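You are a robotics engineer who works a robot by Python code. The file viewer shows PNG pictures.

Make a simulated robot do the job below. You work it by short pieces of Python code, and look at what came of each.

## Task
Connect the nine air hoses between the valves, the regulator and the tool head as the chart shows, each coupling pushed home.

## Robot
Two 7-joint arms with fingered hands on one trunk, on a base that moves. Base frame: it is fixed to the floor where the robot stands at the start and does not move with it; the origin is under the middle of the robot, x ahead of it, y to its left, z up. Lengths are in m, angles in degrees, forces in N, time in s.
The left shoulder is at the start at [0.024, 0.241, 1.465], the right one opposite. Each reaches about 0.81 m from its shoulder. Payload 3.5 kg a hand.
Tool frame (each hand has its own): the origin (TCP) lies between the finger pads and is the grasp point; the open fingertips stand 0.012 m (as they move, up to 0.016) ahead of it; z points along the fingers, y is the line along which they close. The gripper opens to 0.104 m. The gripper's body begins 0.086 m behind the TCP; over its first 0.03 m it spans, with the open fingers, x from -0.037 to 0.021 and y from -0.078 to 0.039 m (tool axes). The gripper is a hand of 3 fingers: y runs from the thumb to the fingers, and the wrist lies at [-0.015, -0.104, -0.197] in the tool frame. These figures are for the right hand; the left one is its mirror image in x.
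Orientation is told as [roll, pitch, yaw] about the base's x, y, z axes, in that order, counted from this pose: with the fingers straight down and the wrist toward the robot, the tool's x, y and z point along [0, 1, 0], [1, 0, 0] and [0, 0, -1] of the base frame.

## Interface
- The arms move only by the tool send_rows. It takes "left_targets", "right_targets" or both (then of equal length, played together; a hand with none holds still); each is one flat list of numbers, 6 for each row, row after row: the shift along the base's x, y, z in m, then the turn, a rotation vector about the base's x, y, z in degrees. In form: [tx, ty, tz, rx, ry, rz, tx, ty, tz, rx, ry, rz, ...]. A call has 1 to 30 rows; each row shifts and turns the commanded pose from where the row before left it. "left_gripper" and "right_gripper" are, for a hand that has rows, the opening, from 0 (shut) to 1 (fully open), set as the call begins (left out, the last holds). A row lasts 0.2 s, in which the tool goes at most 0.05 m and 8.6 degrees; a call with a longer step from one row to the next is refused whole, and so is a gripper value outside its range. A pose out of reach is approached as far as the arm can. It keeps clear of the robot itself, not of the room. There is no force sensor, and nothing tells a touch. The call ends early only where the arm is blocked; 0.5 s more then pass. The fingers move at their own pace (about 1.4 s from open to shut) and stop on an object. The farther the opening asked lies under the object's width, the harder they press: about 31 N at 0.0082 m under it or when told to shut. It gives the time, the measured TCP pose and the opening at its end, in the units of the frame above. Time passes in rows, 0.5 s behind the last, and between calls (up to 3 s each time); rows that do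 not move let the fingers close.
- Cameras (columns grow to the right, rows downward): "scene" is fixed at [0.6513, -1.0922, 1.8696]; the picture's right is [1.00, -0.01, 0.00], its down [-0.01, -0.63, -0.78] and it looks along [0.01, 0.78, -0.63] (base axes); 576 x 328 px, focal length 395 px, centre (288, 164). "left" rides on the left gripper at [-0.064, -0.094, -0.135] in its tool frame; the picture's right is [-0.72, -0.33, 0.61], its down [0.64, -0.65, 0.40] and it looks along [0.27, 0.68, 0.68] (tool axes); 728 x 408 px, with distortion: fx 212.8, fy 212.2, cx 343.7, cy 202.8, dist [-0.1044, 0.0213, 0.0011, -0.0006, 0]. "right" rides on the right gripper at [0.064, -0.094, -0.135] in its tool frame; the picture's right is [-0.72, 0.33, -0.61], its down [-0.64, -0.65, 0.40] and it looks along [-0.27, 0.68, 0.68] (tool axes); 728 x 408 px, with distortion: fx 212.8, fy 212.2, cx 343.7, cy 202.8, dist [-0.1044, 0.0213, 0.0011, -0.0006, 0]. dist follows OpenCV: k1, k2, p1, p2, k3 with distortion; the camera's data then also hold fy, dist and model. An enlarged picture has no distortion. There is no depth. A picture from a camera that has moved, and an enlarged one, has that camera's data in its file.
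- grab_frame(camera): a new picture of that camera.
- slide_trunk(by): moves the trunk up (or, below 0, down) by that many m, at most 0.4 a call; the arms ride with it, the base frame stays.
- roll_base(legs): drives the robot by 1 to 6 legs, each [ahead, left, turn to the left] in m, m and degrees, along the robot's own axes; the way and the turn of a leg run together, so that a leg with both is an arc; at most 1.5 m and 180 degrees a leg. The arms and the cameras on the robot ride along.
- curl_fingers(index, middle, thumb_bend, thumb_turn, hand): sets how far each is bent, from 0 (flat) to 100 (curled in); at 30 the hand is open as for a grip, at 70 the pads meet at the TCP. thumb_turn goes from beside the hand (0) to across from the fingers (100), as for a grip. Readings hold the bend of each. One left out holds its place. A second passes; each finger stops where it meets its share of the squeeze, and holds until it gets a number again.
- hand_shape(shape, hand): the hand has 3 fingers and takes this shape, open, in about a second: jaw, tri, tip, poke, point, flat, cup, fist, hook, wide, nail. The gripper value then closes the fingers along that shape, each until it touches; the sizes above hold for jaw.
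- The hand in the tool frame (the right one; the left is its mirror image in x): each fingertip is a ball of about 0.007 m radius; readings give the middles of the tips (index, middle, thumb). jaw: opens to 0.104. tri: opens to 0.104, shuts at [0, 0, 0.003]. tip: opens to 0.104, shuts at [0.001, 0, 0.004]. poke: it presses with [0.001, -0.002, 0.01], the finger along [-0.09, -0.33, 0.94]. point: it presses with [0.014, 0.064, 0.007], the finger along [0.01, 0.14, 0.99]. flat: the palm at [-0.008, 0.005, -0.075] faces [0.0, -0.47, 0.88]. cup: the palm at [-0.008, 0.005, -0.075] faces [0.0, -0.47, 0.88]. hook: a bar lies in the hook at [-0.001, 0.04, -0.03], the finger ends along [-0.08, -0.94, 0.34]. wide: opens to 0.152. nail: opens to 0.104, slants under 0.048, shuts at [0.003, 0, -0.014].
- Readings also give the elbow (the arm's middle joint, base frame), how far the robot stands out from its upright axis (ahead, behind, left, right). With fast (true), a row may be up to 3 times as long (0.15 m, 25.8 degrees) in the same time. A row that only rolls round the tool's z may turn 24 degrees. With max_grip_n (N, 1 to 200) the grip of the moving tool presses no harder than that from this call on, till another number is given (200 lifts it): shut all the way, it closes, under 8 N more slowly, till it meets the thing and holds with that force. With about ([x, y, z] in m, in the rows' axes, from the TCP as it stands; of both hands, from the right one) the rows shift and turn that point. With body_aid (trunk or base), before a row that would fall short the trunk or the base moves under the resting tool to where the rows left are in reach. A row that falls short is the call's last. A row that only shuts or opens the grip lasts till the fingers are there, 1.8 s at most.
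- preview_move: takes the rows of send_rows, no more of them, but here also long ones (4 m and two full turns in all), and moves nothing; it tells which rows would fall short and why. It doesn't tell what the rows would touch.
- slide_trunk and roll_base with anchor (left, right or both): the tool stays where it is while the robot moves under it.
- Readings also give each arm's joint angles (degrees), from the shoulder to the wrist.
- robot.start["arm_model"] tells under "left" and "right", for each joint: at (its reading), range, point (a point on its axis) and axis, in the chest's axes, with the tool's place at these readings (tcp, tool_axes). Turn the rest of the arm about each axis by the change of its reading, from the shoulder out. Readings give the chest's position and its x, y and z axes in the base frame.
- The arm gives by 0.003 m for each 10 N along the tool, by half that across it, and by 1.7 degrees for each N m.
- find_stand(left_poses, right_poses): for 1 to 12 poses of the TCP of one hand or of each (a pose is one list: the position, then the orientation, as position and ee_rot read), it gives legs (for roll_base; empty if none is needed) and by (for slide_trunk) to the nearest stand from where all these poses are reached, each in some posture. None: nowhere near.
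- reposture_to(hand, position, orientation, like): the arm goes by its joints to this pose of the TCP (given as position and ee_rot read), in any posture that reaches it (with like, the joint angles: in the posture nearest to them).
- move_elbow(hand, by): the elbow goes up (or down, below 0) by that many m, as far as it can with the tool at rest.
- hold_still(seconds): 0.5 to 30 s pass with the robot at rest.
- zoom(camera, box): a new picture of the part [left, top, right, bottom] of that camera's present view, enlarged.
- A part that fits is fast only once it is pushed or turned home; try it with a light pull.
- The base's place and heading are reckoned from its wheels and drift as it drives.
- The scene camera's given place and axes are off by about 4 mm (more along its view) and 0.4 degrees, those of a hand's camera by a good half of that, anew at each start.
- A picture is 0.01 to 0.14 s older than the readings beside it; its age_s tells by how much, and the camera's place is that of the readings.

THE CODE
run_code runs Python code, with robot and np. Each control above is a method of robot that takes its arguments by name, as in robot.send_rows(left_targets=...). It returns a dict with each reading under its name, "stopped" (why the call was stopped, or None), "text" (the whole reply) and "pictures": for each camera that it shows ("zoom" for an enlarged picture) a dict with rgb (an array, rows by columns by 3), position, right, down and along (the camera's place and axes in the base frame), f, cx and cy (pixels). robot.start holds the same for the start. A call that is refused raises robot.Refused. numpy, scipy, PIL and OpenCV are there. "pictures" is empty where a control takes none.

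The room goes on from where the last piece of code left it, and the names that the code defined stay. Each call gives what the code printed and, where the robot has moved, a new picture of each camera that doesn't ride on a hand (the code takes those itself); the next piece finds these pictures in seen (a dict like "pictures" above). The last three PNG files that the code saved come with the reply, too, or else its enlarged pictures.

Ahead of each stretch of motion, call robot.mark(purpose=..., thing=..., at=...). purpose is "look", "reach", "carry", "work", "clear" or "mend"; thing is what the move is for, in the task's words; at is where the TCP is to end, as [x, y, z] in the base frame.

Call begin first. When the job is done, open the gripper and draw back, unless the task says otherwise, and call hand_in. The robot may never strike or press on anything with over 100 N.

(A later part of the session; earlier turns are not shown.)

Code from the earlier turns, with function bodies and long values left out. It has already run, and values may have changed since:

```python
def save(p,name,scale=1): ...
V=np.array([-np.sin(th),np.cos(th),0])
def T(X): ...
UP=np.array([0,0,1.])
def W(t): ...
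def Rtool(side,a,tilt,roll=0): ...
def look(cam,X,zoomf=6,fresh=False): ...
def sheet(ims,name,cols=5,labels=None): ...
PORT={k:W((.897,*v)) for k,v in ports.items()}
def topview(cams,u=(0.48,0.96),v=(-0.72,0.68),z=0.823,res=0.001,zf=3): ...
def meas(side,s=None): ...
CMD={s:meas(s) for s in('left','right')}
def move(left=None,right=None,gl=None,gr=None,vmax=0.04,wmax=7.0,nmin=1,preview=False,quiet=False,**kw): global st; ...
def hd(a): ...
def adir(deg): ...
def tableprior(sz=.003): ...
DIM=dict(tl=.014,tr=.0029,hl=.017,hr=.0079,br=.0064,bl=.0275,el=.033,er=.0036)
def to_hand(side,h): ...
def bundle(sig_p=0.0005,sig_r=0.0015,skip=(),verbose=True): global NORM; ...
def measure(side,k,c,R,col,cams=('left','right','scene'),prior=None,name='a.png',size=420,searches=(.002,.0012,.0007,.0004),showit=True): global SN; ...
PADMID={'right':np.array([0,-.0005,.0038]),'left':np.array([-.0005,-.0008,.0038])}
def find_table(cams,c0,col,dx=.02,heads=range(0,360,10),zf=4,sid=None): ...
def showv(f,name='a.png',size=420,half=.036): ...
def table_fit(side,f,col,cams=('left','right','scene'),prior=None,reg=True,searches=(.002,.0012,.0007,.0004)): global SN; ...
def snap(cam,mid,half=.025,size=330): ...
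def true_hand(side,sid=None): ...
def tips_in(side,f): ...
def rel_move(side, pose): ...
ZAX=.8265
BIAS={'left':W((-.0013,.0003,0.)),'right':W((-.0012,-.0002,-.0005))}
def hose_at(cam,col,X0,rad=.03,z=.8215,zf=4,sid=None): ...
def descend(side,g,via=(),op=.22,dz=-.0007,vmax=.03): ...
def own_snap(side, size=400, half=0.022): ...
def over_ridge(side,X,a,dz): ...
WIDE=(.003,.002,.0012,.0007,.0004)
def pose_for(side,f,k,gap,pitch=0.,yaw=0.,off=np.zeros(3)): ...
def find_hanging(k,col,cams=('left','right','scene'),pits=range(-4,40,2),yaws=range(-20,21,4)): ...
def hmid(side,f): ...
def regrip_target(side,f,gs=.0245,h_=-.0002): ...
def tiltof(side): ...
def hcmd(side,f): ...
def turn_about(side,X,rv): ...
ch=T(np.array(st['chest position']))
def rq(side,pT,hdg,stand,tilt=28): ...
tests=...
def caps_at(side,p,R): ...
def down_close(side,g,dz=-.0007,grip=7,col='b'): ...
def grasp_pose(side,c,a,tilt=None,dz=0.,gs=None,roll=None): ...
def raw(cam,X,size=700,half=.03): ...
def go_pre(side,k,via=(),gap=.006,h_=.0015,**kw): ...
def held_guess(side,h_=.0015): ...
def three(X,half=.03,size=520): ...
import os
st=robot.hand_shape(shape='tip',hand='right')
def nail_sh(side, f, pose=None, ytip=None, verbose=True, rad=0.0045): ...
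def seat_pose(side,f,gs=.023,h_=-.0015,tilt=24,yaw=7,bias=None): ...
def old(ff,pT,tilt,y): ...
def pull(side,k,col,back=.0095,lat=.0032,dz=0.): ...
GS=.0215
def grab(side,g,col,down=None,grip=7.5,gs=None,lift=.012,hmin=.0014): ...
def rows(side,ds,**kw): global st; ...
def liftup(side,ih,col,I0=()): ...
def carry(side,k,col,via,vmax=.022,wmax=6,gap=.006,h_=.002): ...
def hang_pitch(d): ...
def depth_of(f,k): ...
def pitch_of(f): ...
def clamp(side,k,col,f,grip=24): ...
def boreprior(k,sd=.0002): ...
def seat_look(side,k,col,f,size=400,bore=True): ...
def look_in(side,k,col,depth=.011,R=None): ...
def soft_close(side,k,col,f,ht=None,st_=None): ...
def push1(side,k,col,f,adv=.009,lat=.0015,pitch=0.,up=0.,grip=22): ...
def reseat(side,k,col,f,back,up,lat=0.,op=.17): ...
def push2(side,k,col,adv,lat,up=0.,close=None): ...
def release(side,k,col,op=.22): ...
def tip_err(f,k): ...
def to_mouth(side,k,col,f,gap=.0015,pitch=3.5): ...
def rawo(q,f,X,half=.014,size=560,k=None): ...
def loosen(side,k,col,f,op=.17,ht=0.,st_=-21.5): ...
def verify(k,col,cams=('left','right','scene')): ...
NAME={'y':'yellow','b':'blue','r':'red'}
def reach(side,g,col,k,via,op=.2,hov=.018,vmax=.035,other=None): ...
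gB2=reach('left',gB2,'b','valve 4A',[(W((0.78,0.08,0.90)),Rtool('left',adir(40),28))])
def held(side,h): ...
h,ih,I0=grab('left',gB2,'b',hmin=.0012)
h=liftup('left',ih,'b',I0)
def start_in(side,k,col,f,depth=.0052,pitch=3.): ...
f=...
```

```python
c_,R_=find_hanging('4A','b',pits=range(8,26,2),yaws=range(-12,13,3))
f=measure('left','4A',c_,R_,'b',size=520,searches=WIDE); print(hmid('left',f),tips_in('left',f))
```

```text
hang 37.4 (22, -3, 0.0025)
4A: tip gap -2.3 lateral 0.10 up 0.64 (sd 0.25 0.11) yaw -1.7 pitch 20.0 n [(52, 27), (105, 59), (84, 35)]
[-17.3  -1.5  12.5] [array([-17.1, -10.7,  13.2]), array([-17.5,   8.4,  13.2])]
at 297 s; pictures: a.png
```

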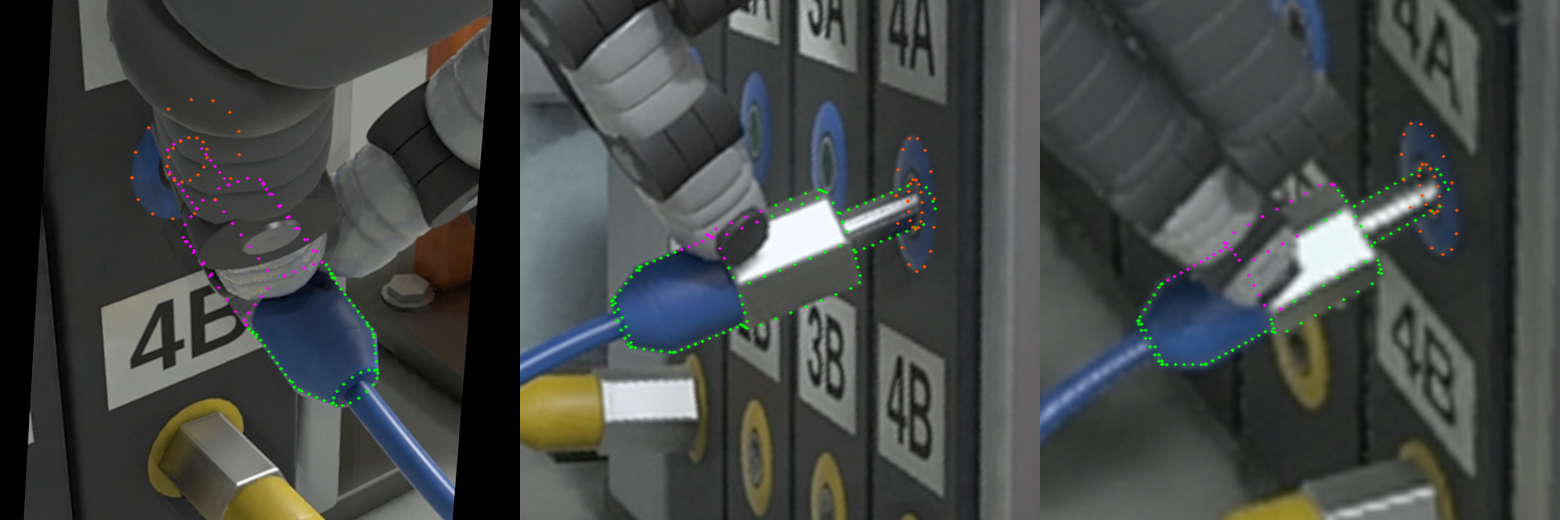

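```python
robot.mark(purpose='mend',thing='blue hose coupling at 4A',at=[float(x) for x in CMD['left'][0]-UP*.012])
rows('left',[UP*.0008],left_gripper=.19,max_grip_n=200)
f=measure('left','4A',f['c'],f['R'],'b',size=520,searches=WIDE); print(hmid('left',f),tips_in('left',f))
```

```text
l T [0.865  0.071  0.9201] err mm [-2.1  1.3  0.3] deg [ 0.    0.05 -0.06] gap 0.0209 idx [-0.4 16.   4.3] thb [ -0.1 -17.7   2.5] elb [0.57 0.35 1.13] q [ 61  33 -71  82  77 -42 -62]
4A: tip gap -3.2 lateral -0.36 up 0.76 (sd 0.35 0.16) yaw -0.1 pitch 21.1 n [(78, 5), (102, 18), (81, 8)]
[-14.9   0.8  13.2] [array([-14.7, -16. ,  12.7]), array([-14.7,  17.7,  14.6])]
at 298 s; pictures: scene, a.png
```

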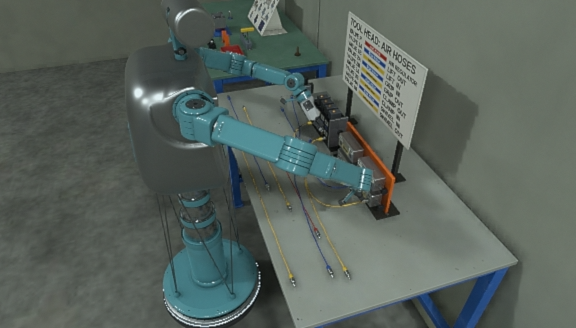

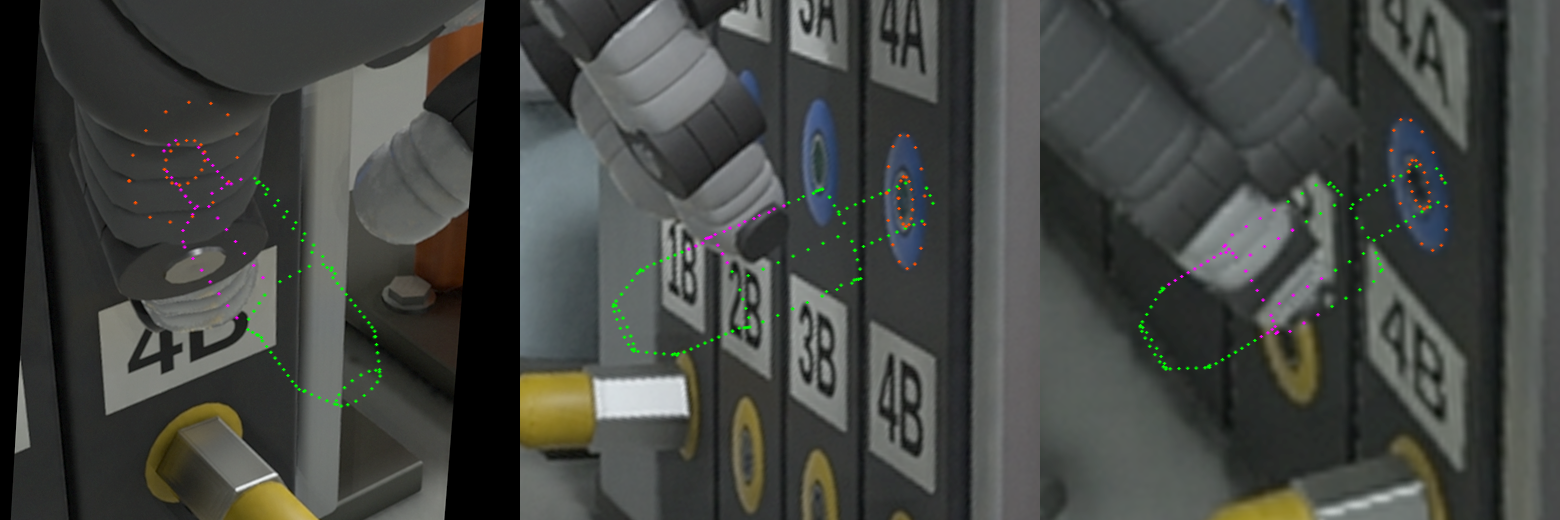

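```python
ims=topview(['left','right','scene'],u=(.62,.94),v=(-.2,.3),res=.0005)
sheet(ims,'a.png',2)
sheet([raw(c,W((.87,.06,.835)),half=.06,size=520) for c in('left','right','scene')],'b.png',3)
```

```text
at 298 s; pictures: a.png, b.png
```

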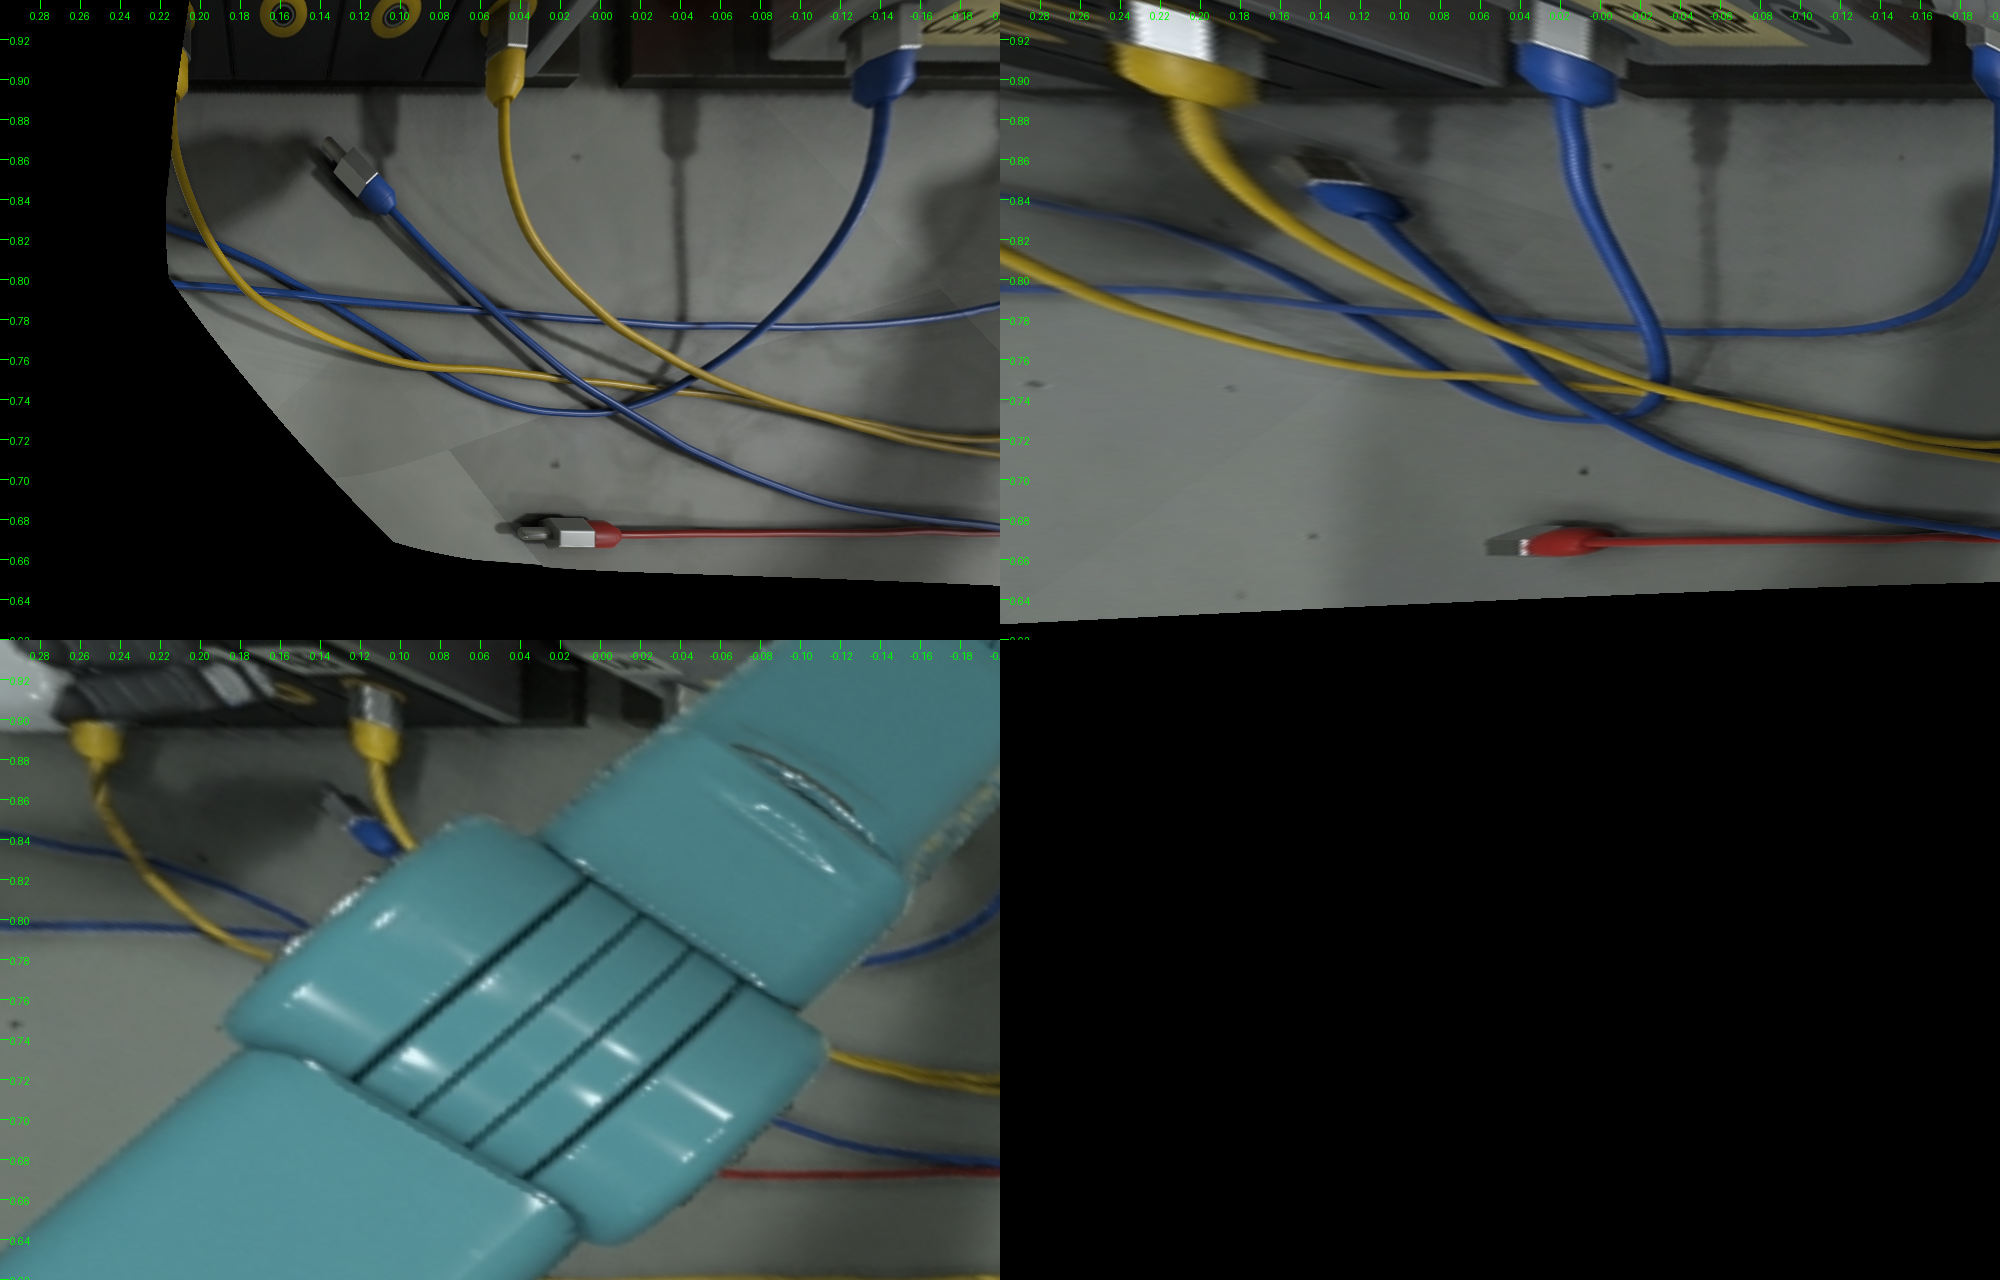

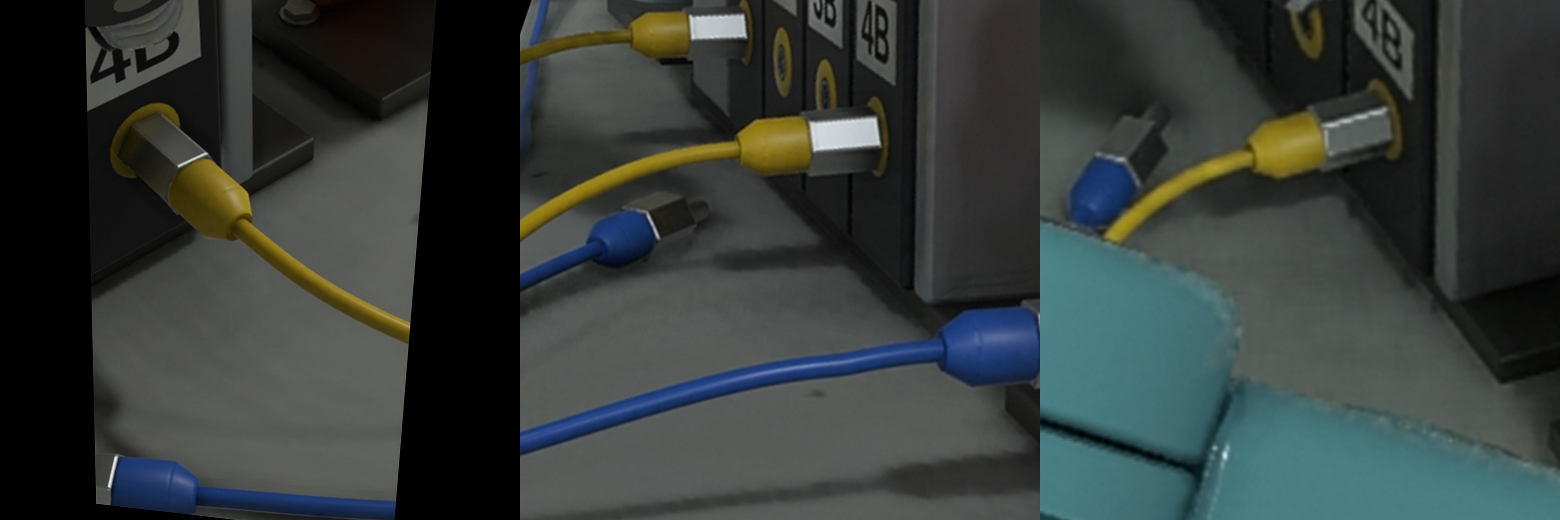

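```python
g=find_table(('left','right','scene'),W((0.843,0.111,ZAX)),'b',dx=.012,heads=range(24,61,4),zf=6)
pg,Rg=grasp_pose('left',g['c'],g['R'][:,0]); pg=pg-BIAS['left']; print(T(pg))
robot.mark(purpose='mend',thing='blue hose coupling for valve 4A',at=[float(x) for x in pg])
move(left=[(W((0.852,0.105,0.89)),Rtool('left',adir(22),28)),(pg+UP*.034+V*.006,Rg),(pg+UP*.018+V*.004,Rg)],gl=.17,vmax=.02,max_grip_n=200)
g=table_fit('left',g,'b',prior=tableprior(.0012),searches=WIDE); print(hcmd('left',g),hmid('left',g)); showv(g,'a.png',size=500,half=.05)
```

```text
coarse 39.9 c [0.8592 0.1308 0.8256] head 44.1 pitch -0.1 roll 0.4 n [(114, 42), (108, 54), (118, 41)] sd [0.06 0.08 0.07]
[0.8453 0.1136 0.8326]
l T [0.8419 0.1196 0.8494] err mm [-3.4  2.  -1.2] deg [0.14 0.14 0.32] gap 0.0165 idx [-0.4 16.   4.3] thb [ -0.3 -16.9   2.7] elb [0.52 0.34 1.06] q [ 42  30 -61  91  14 -52   7]
c [0.8589 0.1296 0.8266] head 44.6 pitch -0.7 roll -0.7 n [(82, 47), (100, 58), (89, 57)] sd [0.07 0.07 0.07] [array([-17.5, -10.4,  18.4]), array([-18.1,  22.5,  19.4])]
[-17.9   3.7  20.2] [-17.8   6.4  18.6]
at 300 s; pictures: scene, a.png
```

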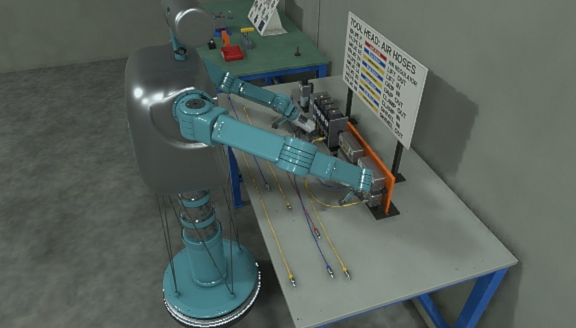

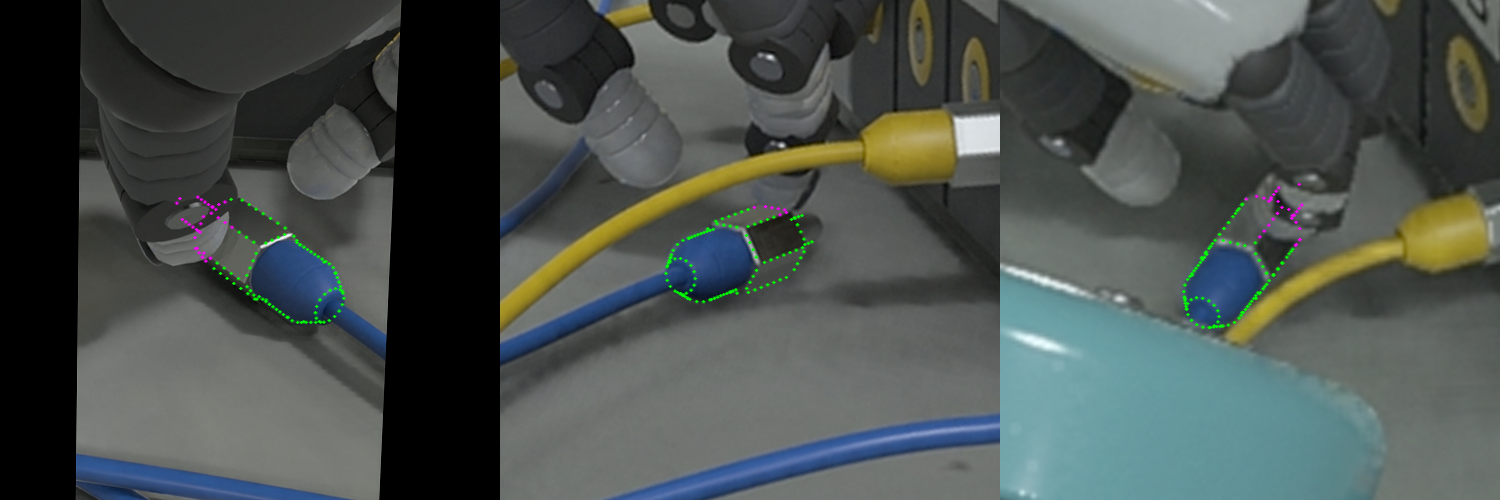

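```python
h,ih,I0=grab('left',g,'b',hmin=.0008)
h=liftup('left',ih,'b',I0); os.replace('a.png','b.png')
if held('left',h):
    f=carry('left','4A','b',[(W((0.838,0.112,0.885)),Rtool('left',adir(34),28))],vmax=.015,wmax=5)
```

```text
shift [  1.5  -6.9 -18. ]
l T [0.845  0.1111 0.8325] err mm [-1.7  0.4 -0.1] deg [-0.07 -0.21  0.04] gap 0.0165 idx [-0.4 16.   4.3] thb [ -0.3 -16.9   2.7] elb [0.52 0.33 1.06] q [ 41  28 -62  87  11 -50   8]
l T [0.8452 0.1112 0.8321] err mm [-1.5  0.6 -0.5] deg [ 0.14 -0.14  0.14] gap 0.004 idx [-0.9 10.6  4.5] thb [ -0.1 -11.6   3.6] elb [0.52 0.33 1.06] q [ 41  28 -62  87  11 -50   8]
c [0.8624 0.1268 0.8264] head 42.7 pitch -0.2 roll -0.5 n [(42, 25), (51, 25), (44, 20)] sd [0.16 0.11 0.19] [array([-21.4, -10.2,   1.2]), array([-21.9,  12. ,   2. ])]
l T [0.8462 0.1115 0.8454] err mm [-0.5  0.8 -0.3] deg [ 0.14 -0.    0.14] gap 0.0044 idx [-0.4 11.6  3.7] thb [ -0.1 -11.6   3.6] elb [0.52 0.33 1.06] q [ 41  28 -61  89  12 -52   8]
c [0.8614 0.1281 0.8388] head 45.2 pitch 0.5 roll -15.5 n [(44, 27), (56, 19), (46, 17)] sd [0.24 0.15 0.22] [array([-21.5, -13. ,   2.8]), array([-21.1,  10.2,   2.7])]
[-21.4  -0.6   2.5]
tips apart 23.2
l T [0.8541 0.0709 0.9199] err mm [-1.4  1.1  0.2] deg [-0.   -0.2   0.24] gap 0.0002 idx [-0.5  6.8  4.3] thb [-0.2 -4.6  2.9] elb [0.57 0.36 1.14] q [ 61  35 -72  85  75 -41 -58]
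4A: tip gap 6.2 lateral -0.44 up -0.51 (sd 0.49 0.17) yaw 4.5 pitch -7.0 n [(33, 3), (72, 13), (47, 20)]
[-22.5   2.6  -0.7] [-21.2   3.2  -1.8]
nail offset (x,z) -0.8 -0.2 score 486 -> pad s -22.4 h -1.9
at 306 s; pictures: scene, b.png, a.png
```

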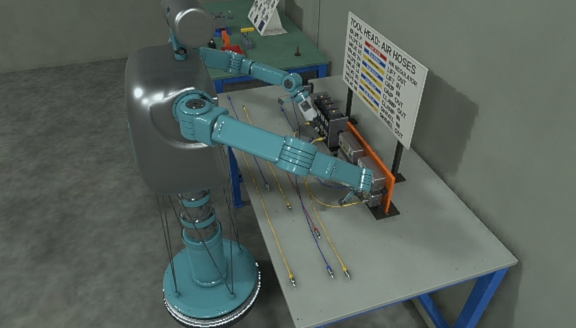

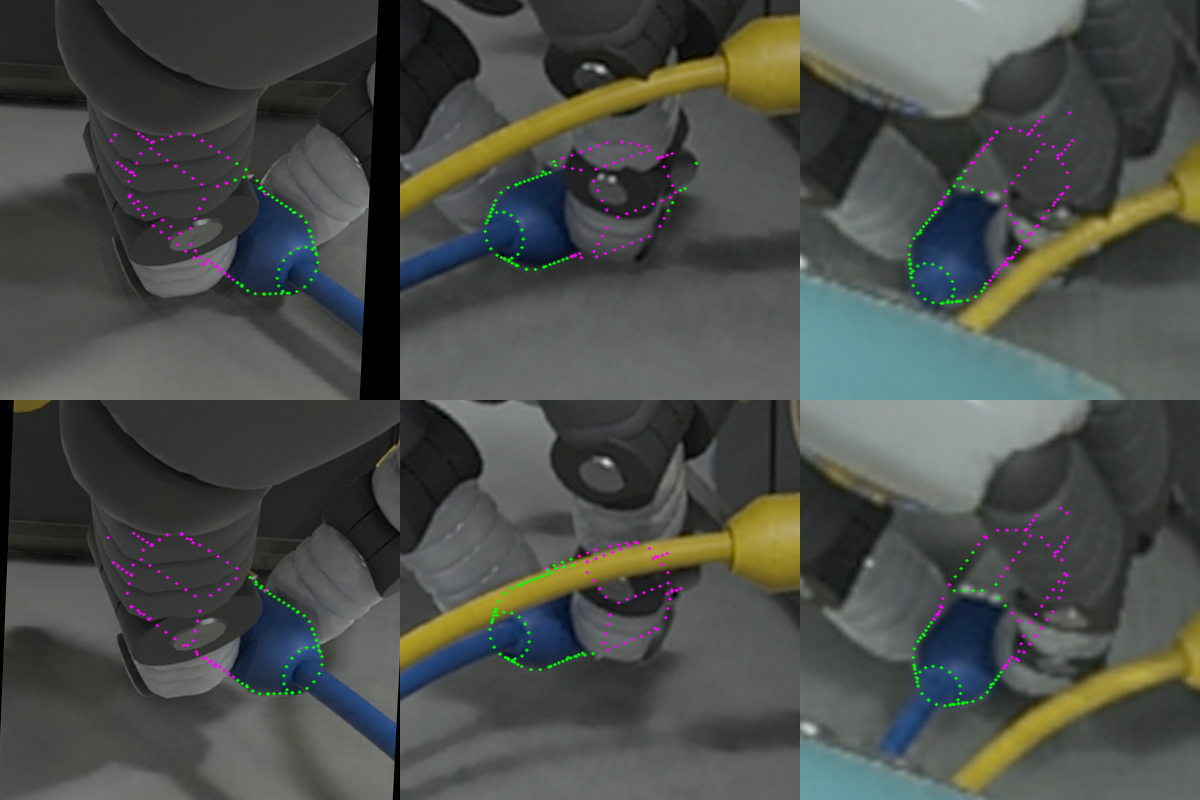

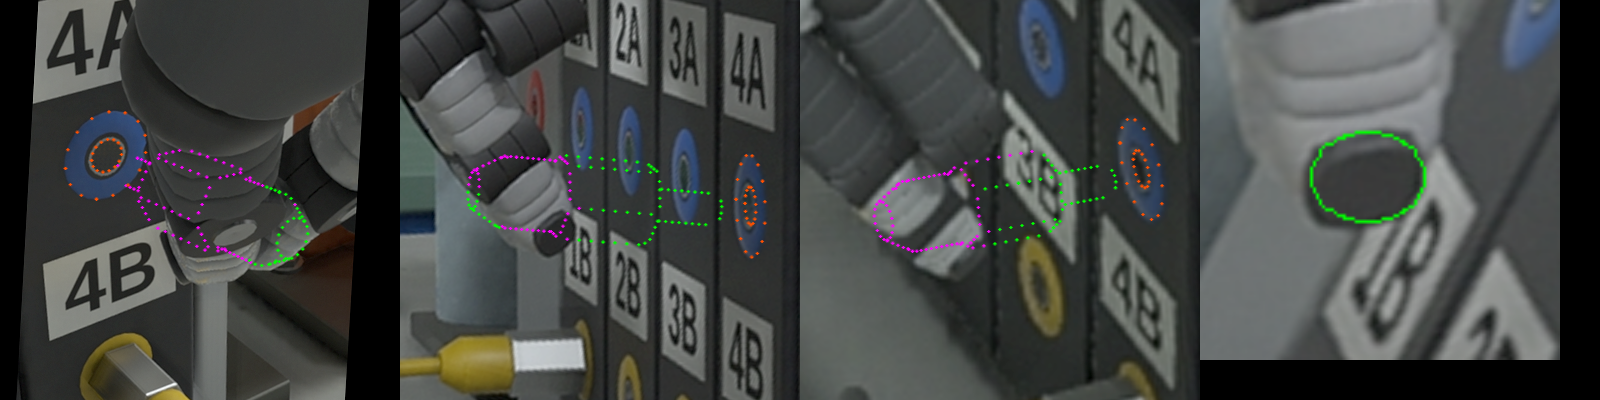

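```python
ims=topview(['left','right'],u=(.70,.94),v=(-.1,.3),res=.0005)
sheet(ims,'a.png',2)
for s_,p_,h_,n_ in tests[4:]+[('left',(0.845,.111,.833),44,'B2now'),('right',(0.70,-.57,.833),-90,'Y3R'),('right',(0.655,-.6,.833),-90,'B2R')]:
    o=[]
    for tl in(28,45,55):
        q,e,el=rq(s_,p_,h_,ch,tilt=tl); o.append('%4.0f %s'%(e*1000,np.round(q[3:]).astype(int)))
    print('%-6s'%n_,' | '.join(o))
```

```text
LI        0 [ 49 -41  49  50] |    0 [ 61 -25  34  25] |    0 [ 63 -13  31   4]
SI        0 [ 64 -47  50  63] |    0 [ 76 -35  33  42] |    0 [ 79 -21  26  20]
4B        0 [ 64  86 -45 -89] |    0 [ 75  82 -25 -92] |    0 [ 78  71   1 -73]
4A        0 [ 74  85 -48 -79] |    0 [ 85  75 -29 -78] |    0 [ 88  64 -16 -74]
Y4R       0 [ 95  12 -61  61] |    0 [ 91   2 -77  58] |    0 [ 86  -4 -84  54]
B3R       0 [ 85  13 -61  51] |    0 [ 81   0 -74  48] |    0 [ 76  -9 -80  45]
RedR      0 [118   0 -78  72] |    0 [113  -7 -96  64] |    0 [ 107  -13 -103   58]
Y1R       0 [125 -10 -71  80] |    0 [122 -16 -91  69] |    0 [ 117  -22 -100   61]
B1R       0 [111 -59 -88  30] |    0 [ 96 -74 -93  28] |    0 [ 86 -81 -96  27]
Y2R       0 [ 122   -3 -106   78] |    0 [111 -61 -84  18] |    0 [103 -71 -85  18]
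B4L       0 [ 45  47 -26 -11] |    0 [ 52   1 -31  14] |    0 [ 51 -19 -35  22]
B3L       0 [ 88  10 -57  36] |    0 [ 86 -10 -68  34] |    0 [ 81 -22 -72  31]
RedL      0 [ 90 -42 -96  38] |    0 [  72  -54 -100   35] |    0 [  59  -57 -103   36]
Y3L       0 [104 -29 -92  33] |    0 [ 92 -51 -92  24] |    0 [ 83 -60 -92  23]
Y1L       0 [130 -48 -88  35] |    0 [118 -68 -87  25] |    0 [110 -79 -88  24]
Y2L       0 [113  -6 -51  73] |    0 [113 -16 -71  61] |    0 [110 -25 -79  53]
B1L       0 [101 -27 -33 103] |    0 [104 -24 -55  85] |    0 [103 -26 -66  77]
B2L       0 [107 -42 -92  30] |    0 [ 94 -60 -92  24] |    0 [ 85 -69 -94  24]
B2now     0 [ 87  12 -50   6] |    0 [ 87 -14 -54   8] |    0 [ 85 -30 -53  10]
Y3R       0 [ 98   5 -42  67] |    0 [ 99  -6 -63  65] |    0 [ 96 -12 -73  62]
B2R       0 [100  -3 -38  76] |    0 [102 -11 -60  71] |    0 [100 -16 -71  67]
at 306 s; pictures: a.png
```

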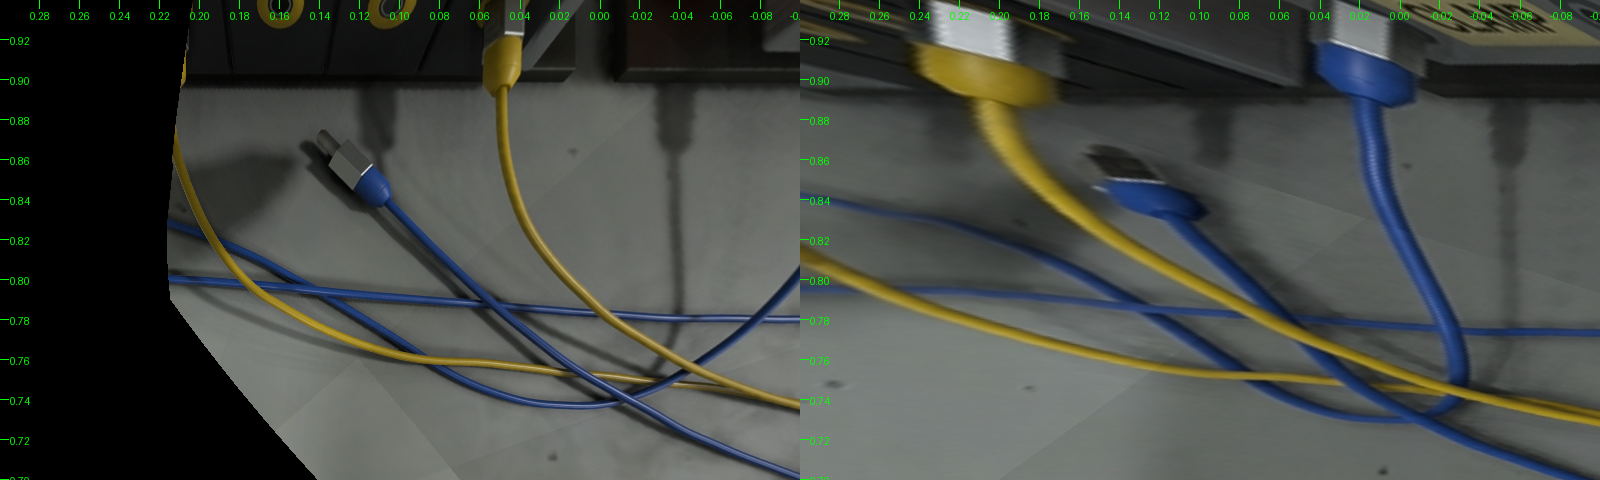

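```python
TILT=50
g=find_table(('left','right','scene'),W((0.845,0.113,ZAX)),'b',dx=.012,heads=range(24,61,4),zf=6)
pg,Rg=grasp_pose('left',g['c'],g['R'][:,0]); pg=pg-BIAS['left']; print(T(pg),'cam',T(pg+Rg@np.array([-.064,-.094,-.135])))
robot.mark(purpose='mend',thing='blue hose coupling for valve 4A',at=[float(x) for x in pg])
wl=[(W((0.85,0.105,0.892)),Rtool('left',adir(22),38)),(pg+UP*.034+V*.003,Rg),(pg+UP*.017,Rg)]
r=move(left=wl,vmax=.02,preview=True)
if 'every row' in r['text']:
    move(left=wl,gl=.19,vmax=.02,max_grip_n=200)
    g=table_fit('left',g,'b',prior=tableprior(.0012),searches=WIDE); print(hcmd('left',g),hmid('left',g)); showv(g,'a.png',size=500,half=.05)
    save(look('right',meas('left')[0]-adir(44)*.08+UP*.03,2),'b.png',2)
```

```text
coarse 40.0 c [0.8601 0.1318 0.8264] head 45.0 pitch 0.2 roll 0.4 n [(113, 58), (106, 34), (120, 55)] sd [0.06 0.07 0.07]
[0.8456 0.1134 0.8318] cam [0.6765 0.0781 0.8679]
9 rows; every row is in reach
left fingertips at the last pose, as now bent (base frame): [[0.779, 0.358, 0.846], [0.751, 0.325, 0.893], [0.77, 0.363, 0.847]]
l T [0.8441 0.115  0.8482] err mm [-1.5  1.6 -0.6] deg [ 0.28 -0.14  0.09] gap 0.0193 idx [-0.4 17.   4.5] thb [  0.  -18.6   3.2] elb [0.48 0.3  1.02] q [ 31  22 -59  90 -22 -56   9]
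c [0.8591 0.1313 0.8266] head 45.5 pitch 0.2 roll -0.3 n [(95, 63), (96, 49), (29, 7)] sd [0.09 0.08 0.06] [array([-18.4, -18.4,  19.4]), array([-19. ,  17.2,  19.9])]
[-20.3  -0.1  19.4] [-18.9  -0.6  19.4]
at 308 s; pictures: scene, a.png, b.png
```

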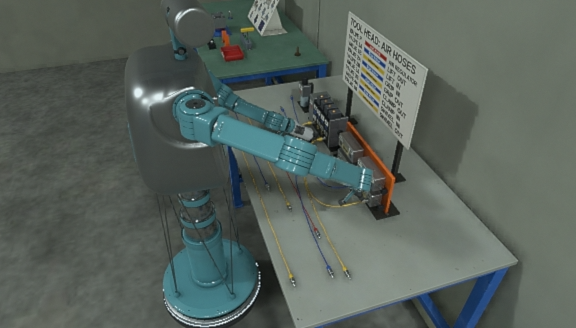

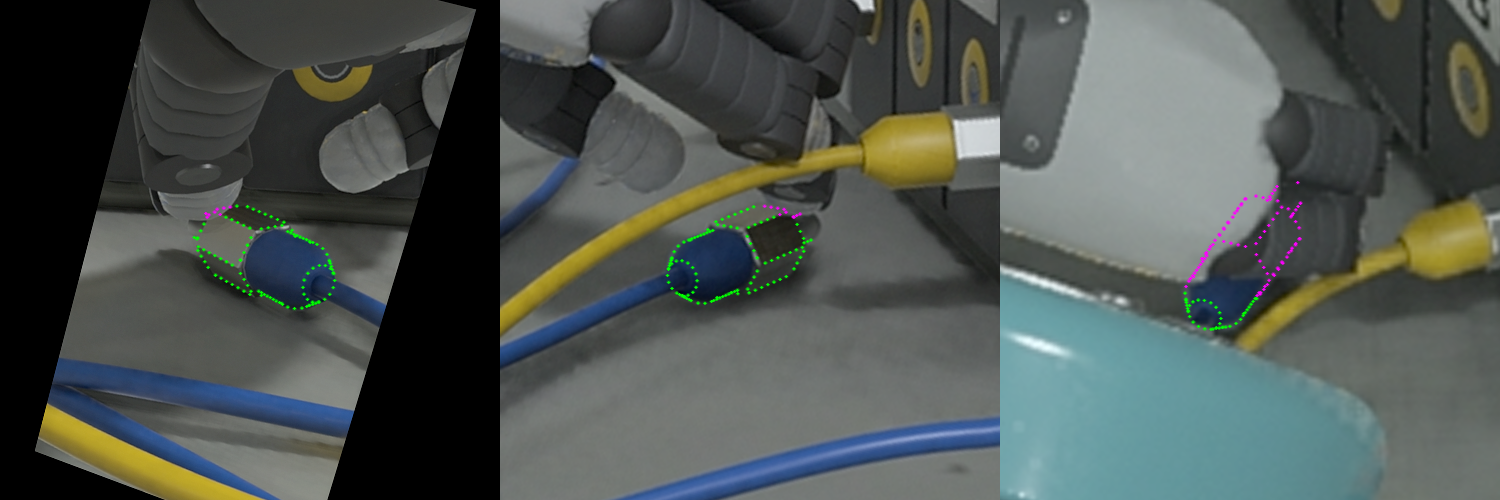

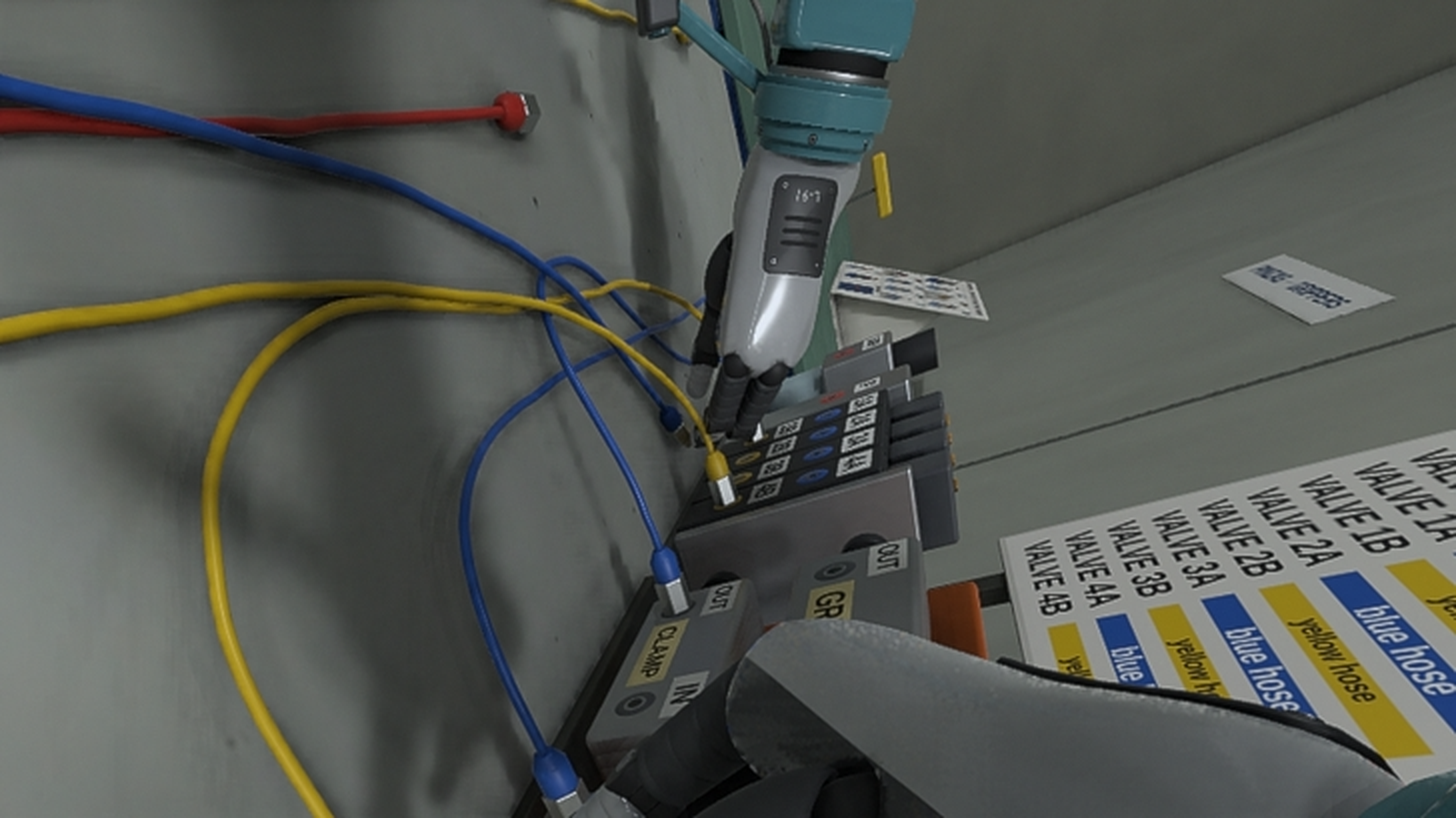

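```python
def set_down(side,g,col,hmin=-.0008,gs=None):
    pc,Rc=CMD[side]; gs=gs or GS; a=g['R'][:,0]*np.array([1,1,0]); a/=np.linalg.norm(a)
    Xb=g['c']-g['R'][:,0]*gs
    pp,RR=true_hand(side); pr,Rr=meas(side); now=(pp+RR@PADMID[side])*.6+.4*(pr+Rr@PADMID[side])
    Rg=grasp_pose(side,g['c'],a)[1]; d=Xb+UP*hmin-now
    pg=pc+Rc@PADMID[side]+d-Rg@PADMID[side]; print('shift',(T(d)*1000).round(1))
    move(**{side:[(pg+UP*.009,Rg),(pg,Rg)]},vmax=.008)
    h=table_fit(side,g,col,prior=tableprior(.0012)); print('open',hcmd(side,h),hmid(side,h)); return h
g2=set_down('left',g,'b'); showv(g2,'a.png',size=500,half=.036)
```

```text
shift [ -1.9  -1.4 -20. ]
l T [0.8411 0.1119 0.8304] err mm [-2.7 -0.1  1.6] deg [ 0.07 -0.21  0.12] gap 0.021 idx [-0.1 16.1  4.6] thb [  1.2 -17.1   3.4] elb [0.48 0.29 1.02] q [ 30  20 -59  86 -25 -54  12]
c [0.8585 0.1322 0.827 ] head 47.9 pitch 0.7 roll -0.6 n [(56, 39), (36, 21)] sd [0.3  0.16 0.16] [array([-24.7, -17.6,   0.4]), array([-23.5,  15.7,   1.5])]
open [-22.9   0.1  -0.8] [-24.9  -0.6   0.2]
at 310 s; pictures: scene, a.png
```

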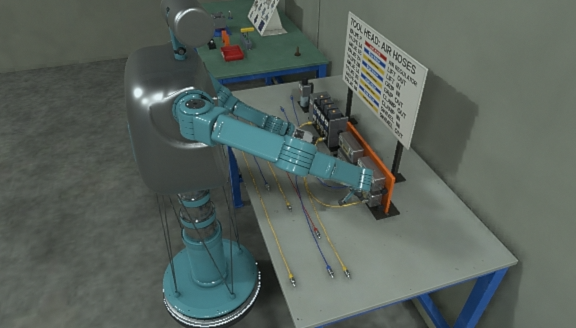

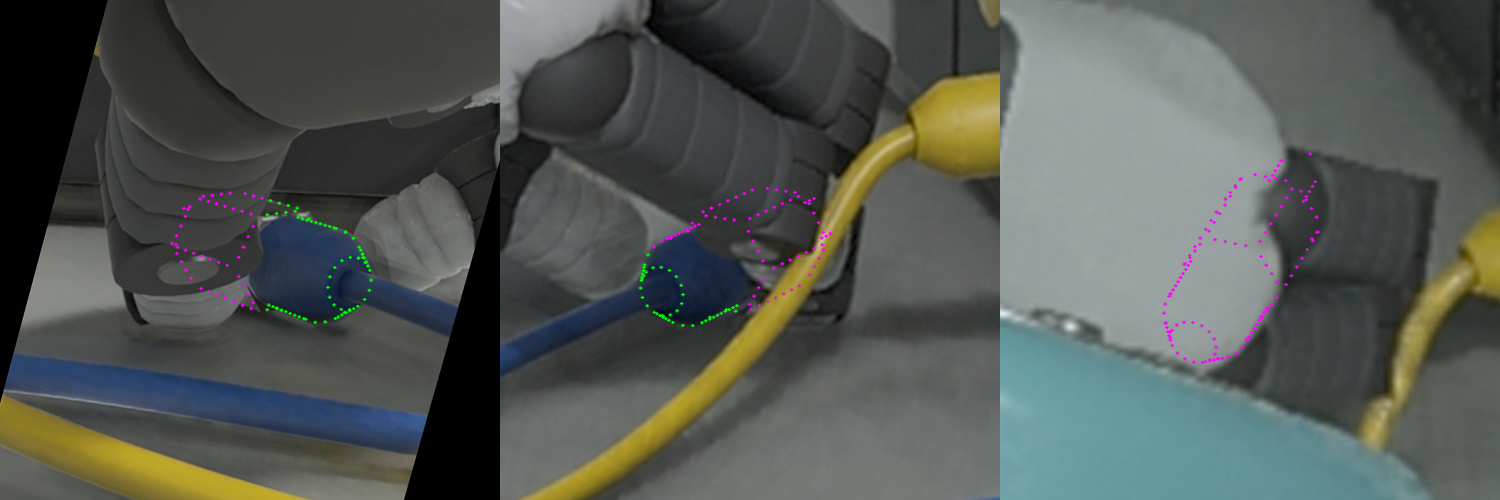

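```python
def close_lift(side,g,col,grip=5.5,fwd=0.):
    a=adir(hd(g['R'][:,0]))
    rows(side,[UP*.0005+a*fwd]+[np.zeros(3)]*4,**{side+'_gripper':0.},max_grip_n=grip)
    ih=to_hand(side,g)
    rows(side,[UP*z for z in(.0008,.0008,.001,.0016,.0028,.004,.005)])
    c_,R_=g['c']+UP*.014,g['R']
    h=table_fit(side,dict(c=c_,R=R_),col,searches=WIDE); print(hmid(side,h)); showv(h,'a.png',size=450,half=.03); return h
h=close_lift('left',g,'b',fwd=.0012); held('left',h)
```

```text
l T [0.8421 0.113  0.8315] err mm [-2.5  0.2  2.2] deg [ 0.07 -0.35  0.02] gap 0.0058 idx [-1.  12.3  4.8] thb [ -0.1 -10.7   2.8] elb [0.48 0.29 1.02] q [ 30  20 -59  86 -25 -54  12]
l T [0.8428 0.1125 0.8452] err mm [-1.8 -0.4 -0.1] deg [ 0.21 -0.07  0.12] gap 0.0068 idx [-1.4 12.   4. ] thb [  0.1 -12.2   2.9] elb [0.48 0.29 1.02] q [ 31  21 -59  89 -22 -57  10]
c [0.8581 0.1333 0.8419] head 52.2 pitch 2.4 roll -2.1 n [(41, 26), (32, 10)] sd [0.63 0.25 0.43] [array([-24.6, -12.9,   0.6]), array([-21.7,  11.2,   2. ])]
[-22.7  -0.2   1.2]
tips apart 24.3
at 314 s; pictures: scene, a.png
```

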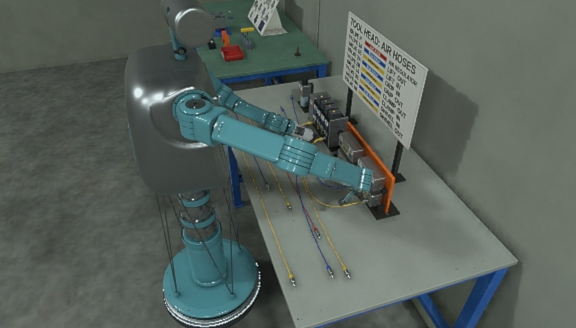

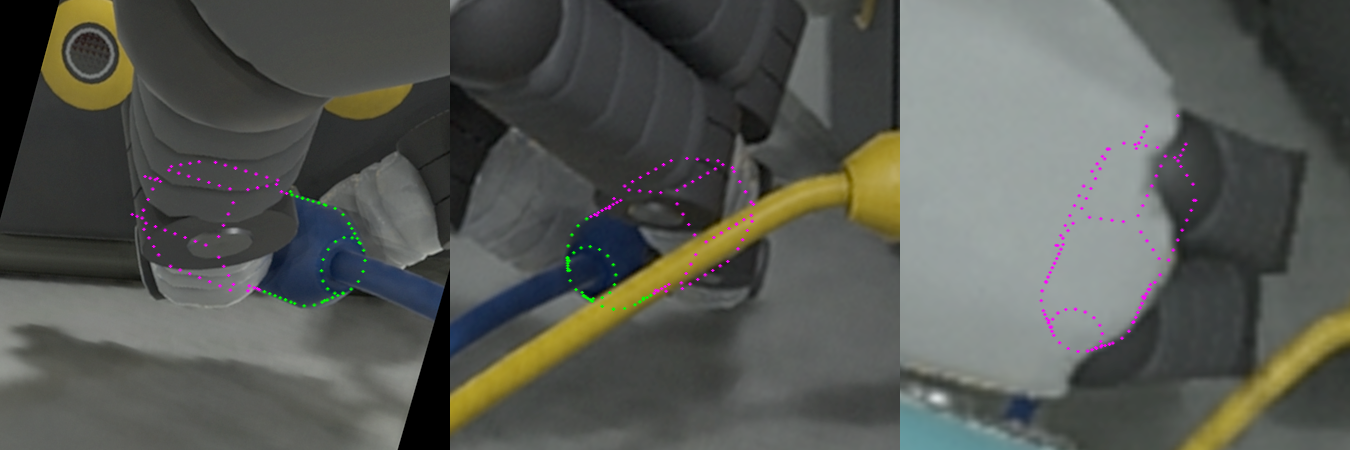

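```python
f=carry('left','4A','b',[(W((0.838,0.115,0.885)),Rtool('left',adir(36),TILT))],vmax=.012,wmax=4.5,h_=.001)
```

```text
l T [0.8514 0.0698 0.9183] err mm [-2.7 -0.   0.4] deg [-0.1  -0.1   0.23] gap 0.0068 idx [-1.4 12.   4. ] thb [  0.1 -12.2   2.9] elb [0.54 0.39 1.13] q [ 58  41 -82  97  31 -21 -29]
4A: tip gap 5.5 lateral 0.52 up 1.79 (sd 0.28 0.10) yaw 2.9 pitch 1.9 n [(43, 22), (63, 37), (59, 25)]
[-22.9   0.4   0.7] [-22.    1.3   0.4]
nail offset (x,z) 2.4 0.4 score 466 -> pad s -21.8 h 2.4
at 317 s; pictures: scene, a.png
```

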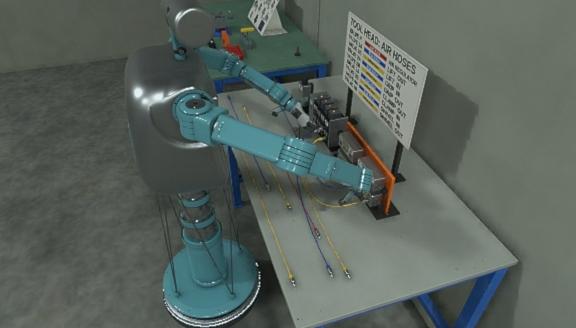

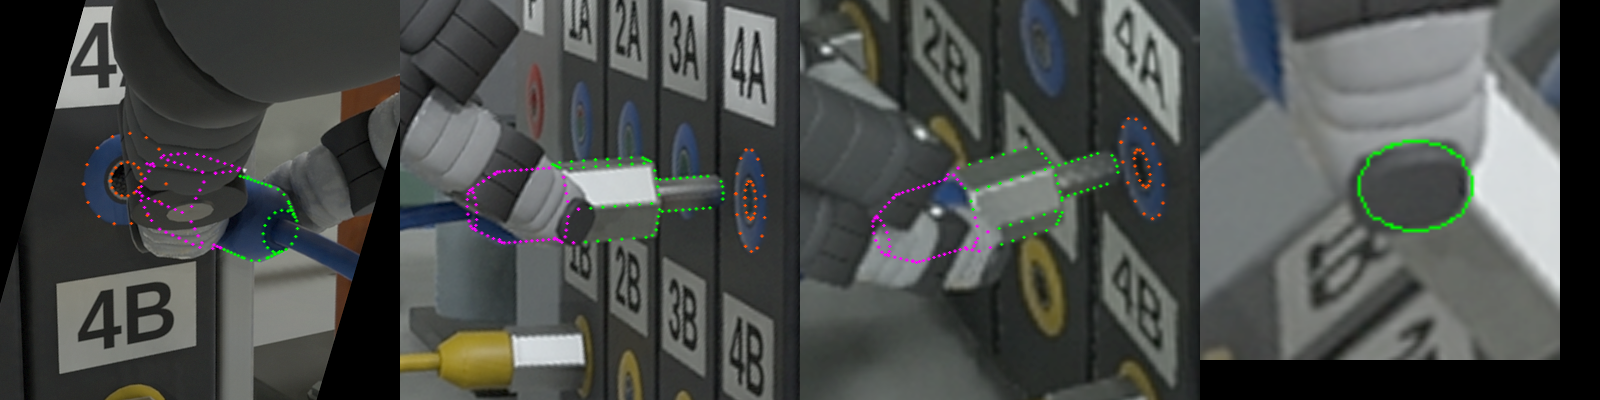

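```python
f=to_mouth('left','4A','b',f,gap=.0012,pitch=3); os.replace('a.png','b.png')
e=tip_err(f,'4A')
if np.hypot(*e[1:])<1.2: f=start_in('left','4A','b',f,depth=.0035,pitch=3)
```

```text
l T [0.8557 0.0698 0.9154] err mm [-2.6 -1.3  0. ] deg [-0.08  0.04 -0.04] gap 0.0069 idx [-1.4 12.   4. ] thb [  0.1 -12.2   2.9] elb [0.55 0.39 1.14] q [ 62  41 -87  94  35 -16 -32]
4A: tip gap 1.0 lateral -0.93 up -1.00 (sd 0.32 0.10) yaw -0.6 pitch 3.3 n [(42, 22), (69, 35), (64, 27)]
[-22.1   0.2   2.3] [-22.2   1.8   1.7]
nail offset (x,z) 1.8 0.8 score 450 -> pad s -21.8 h 2.6
at 318 s; pictures: scene, b.png
```

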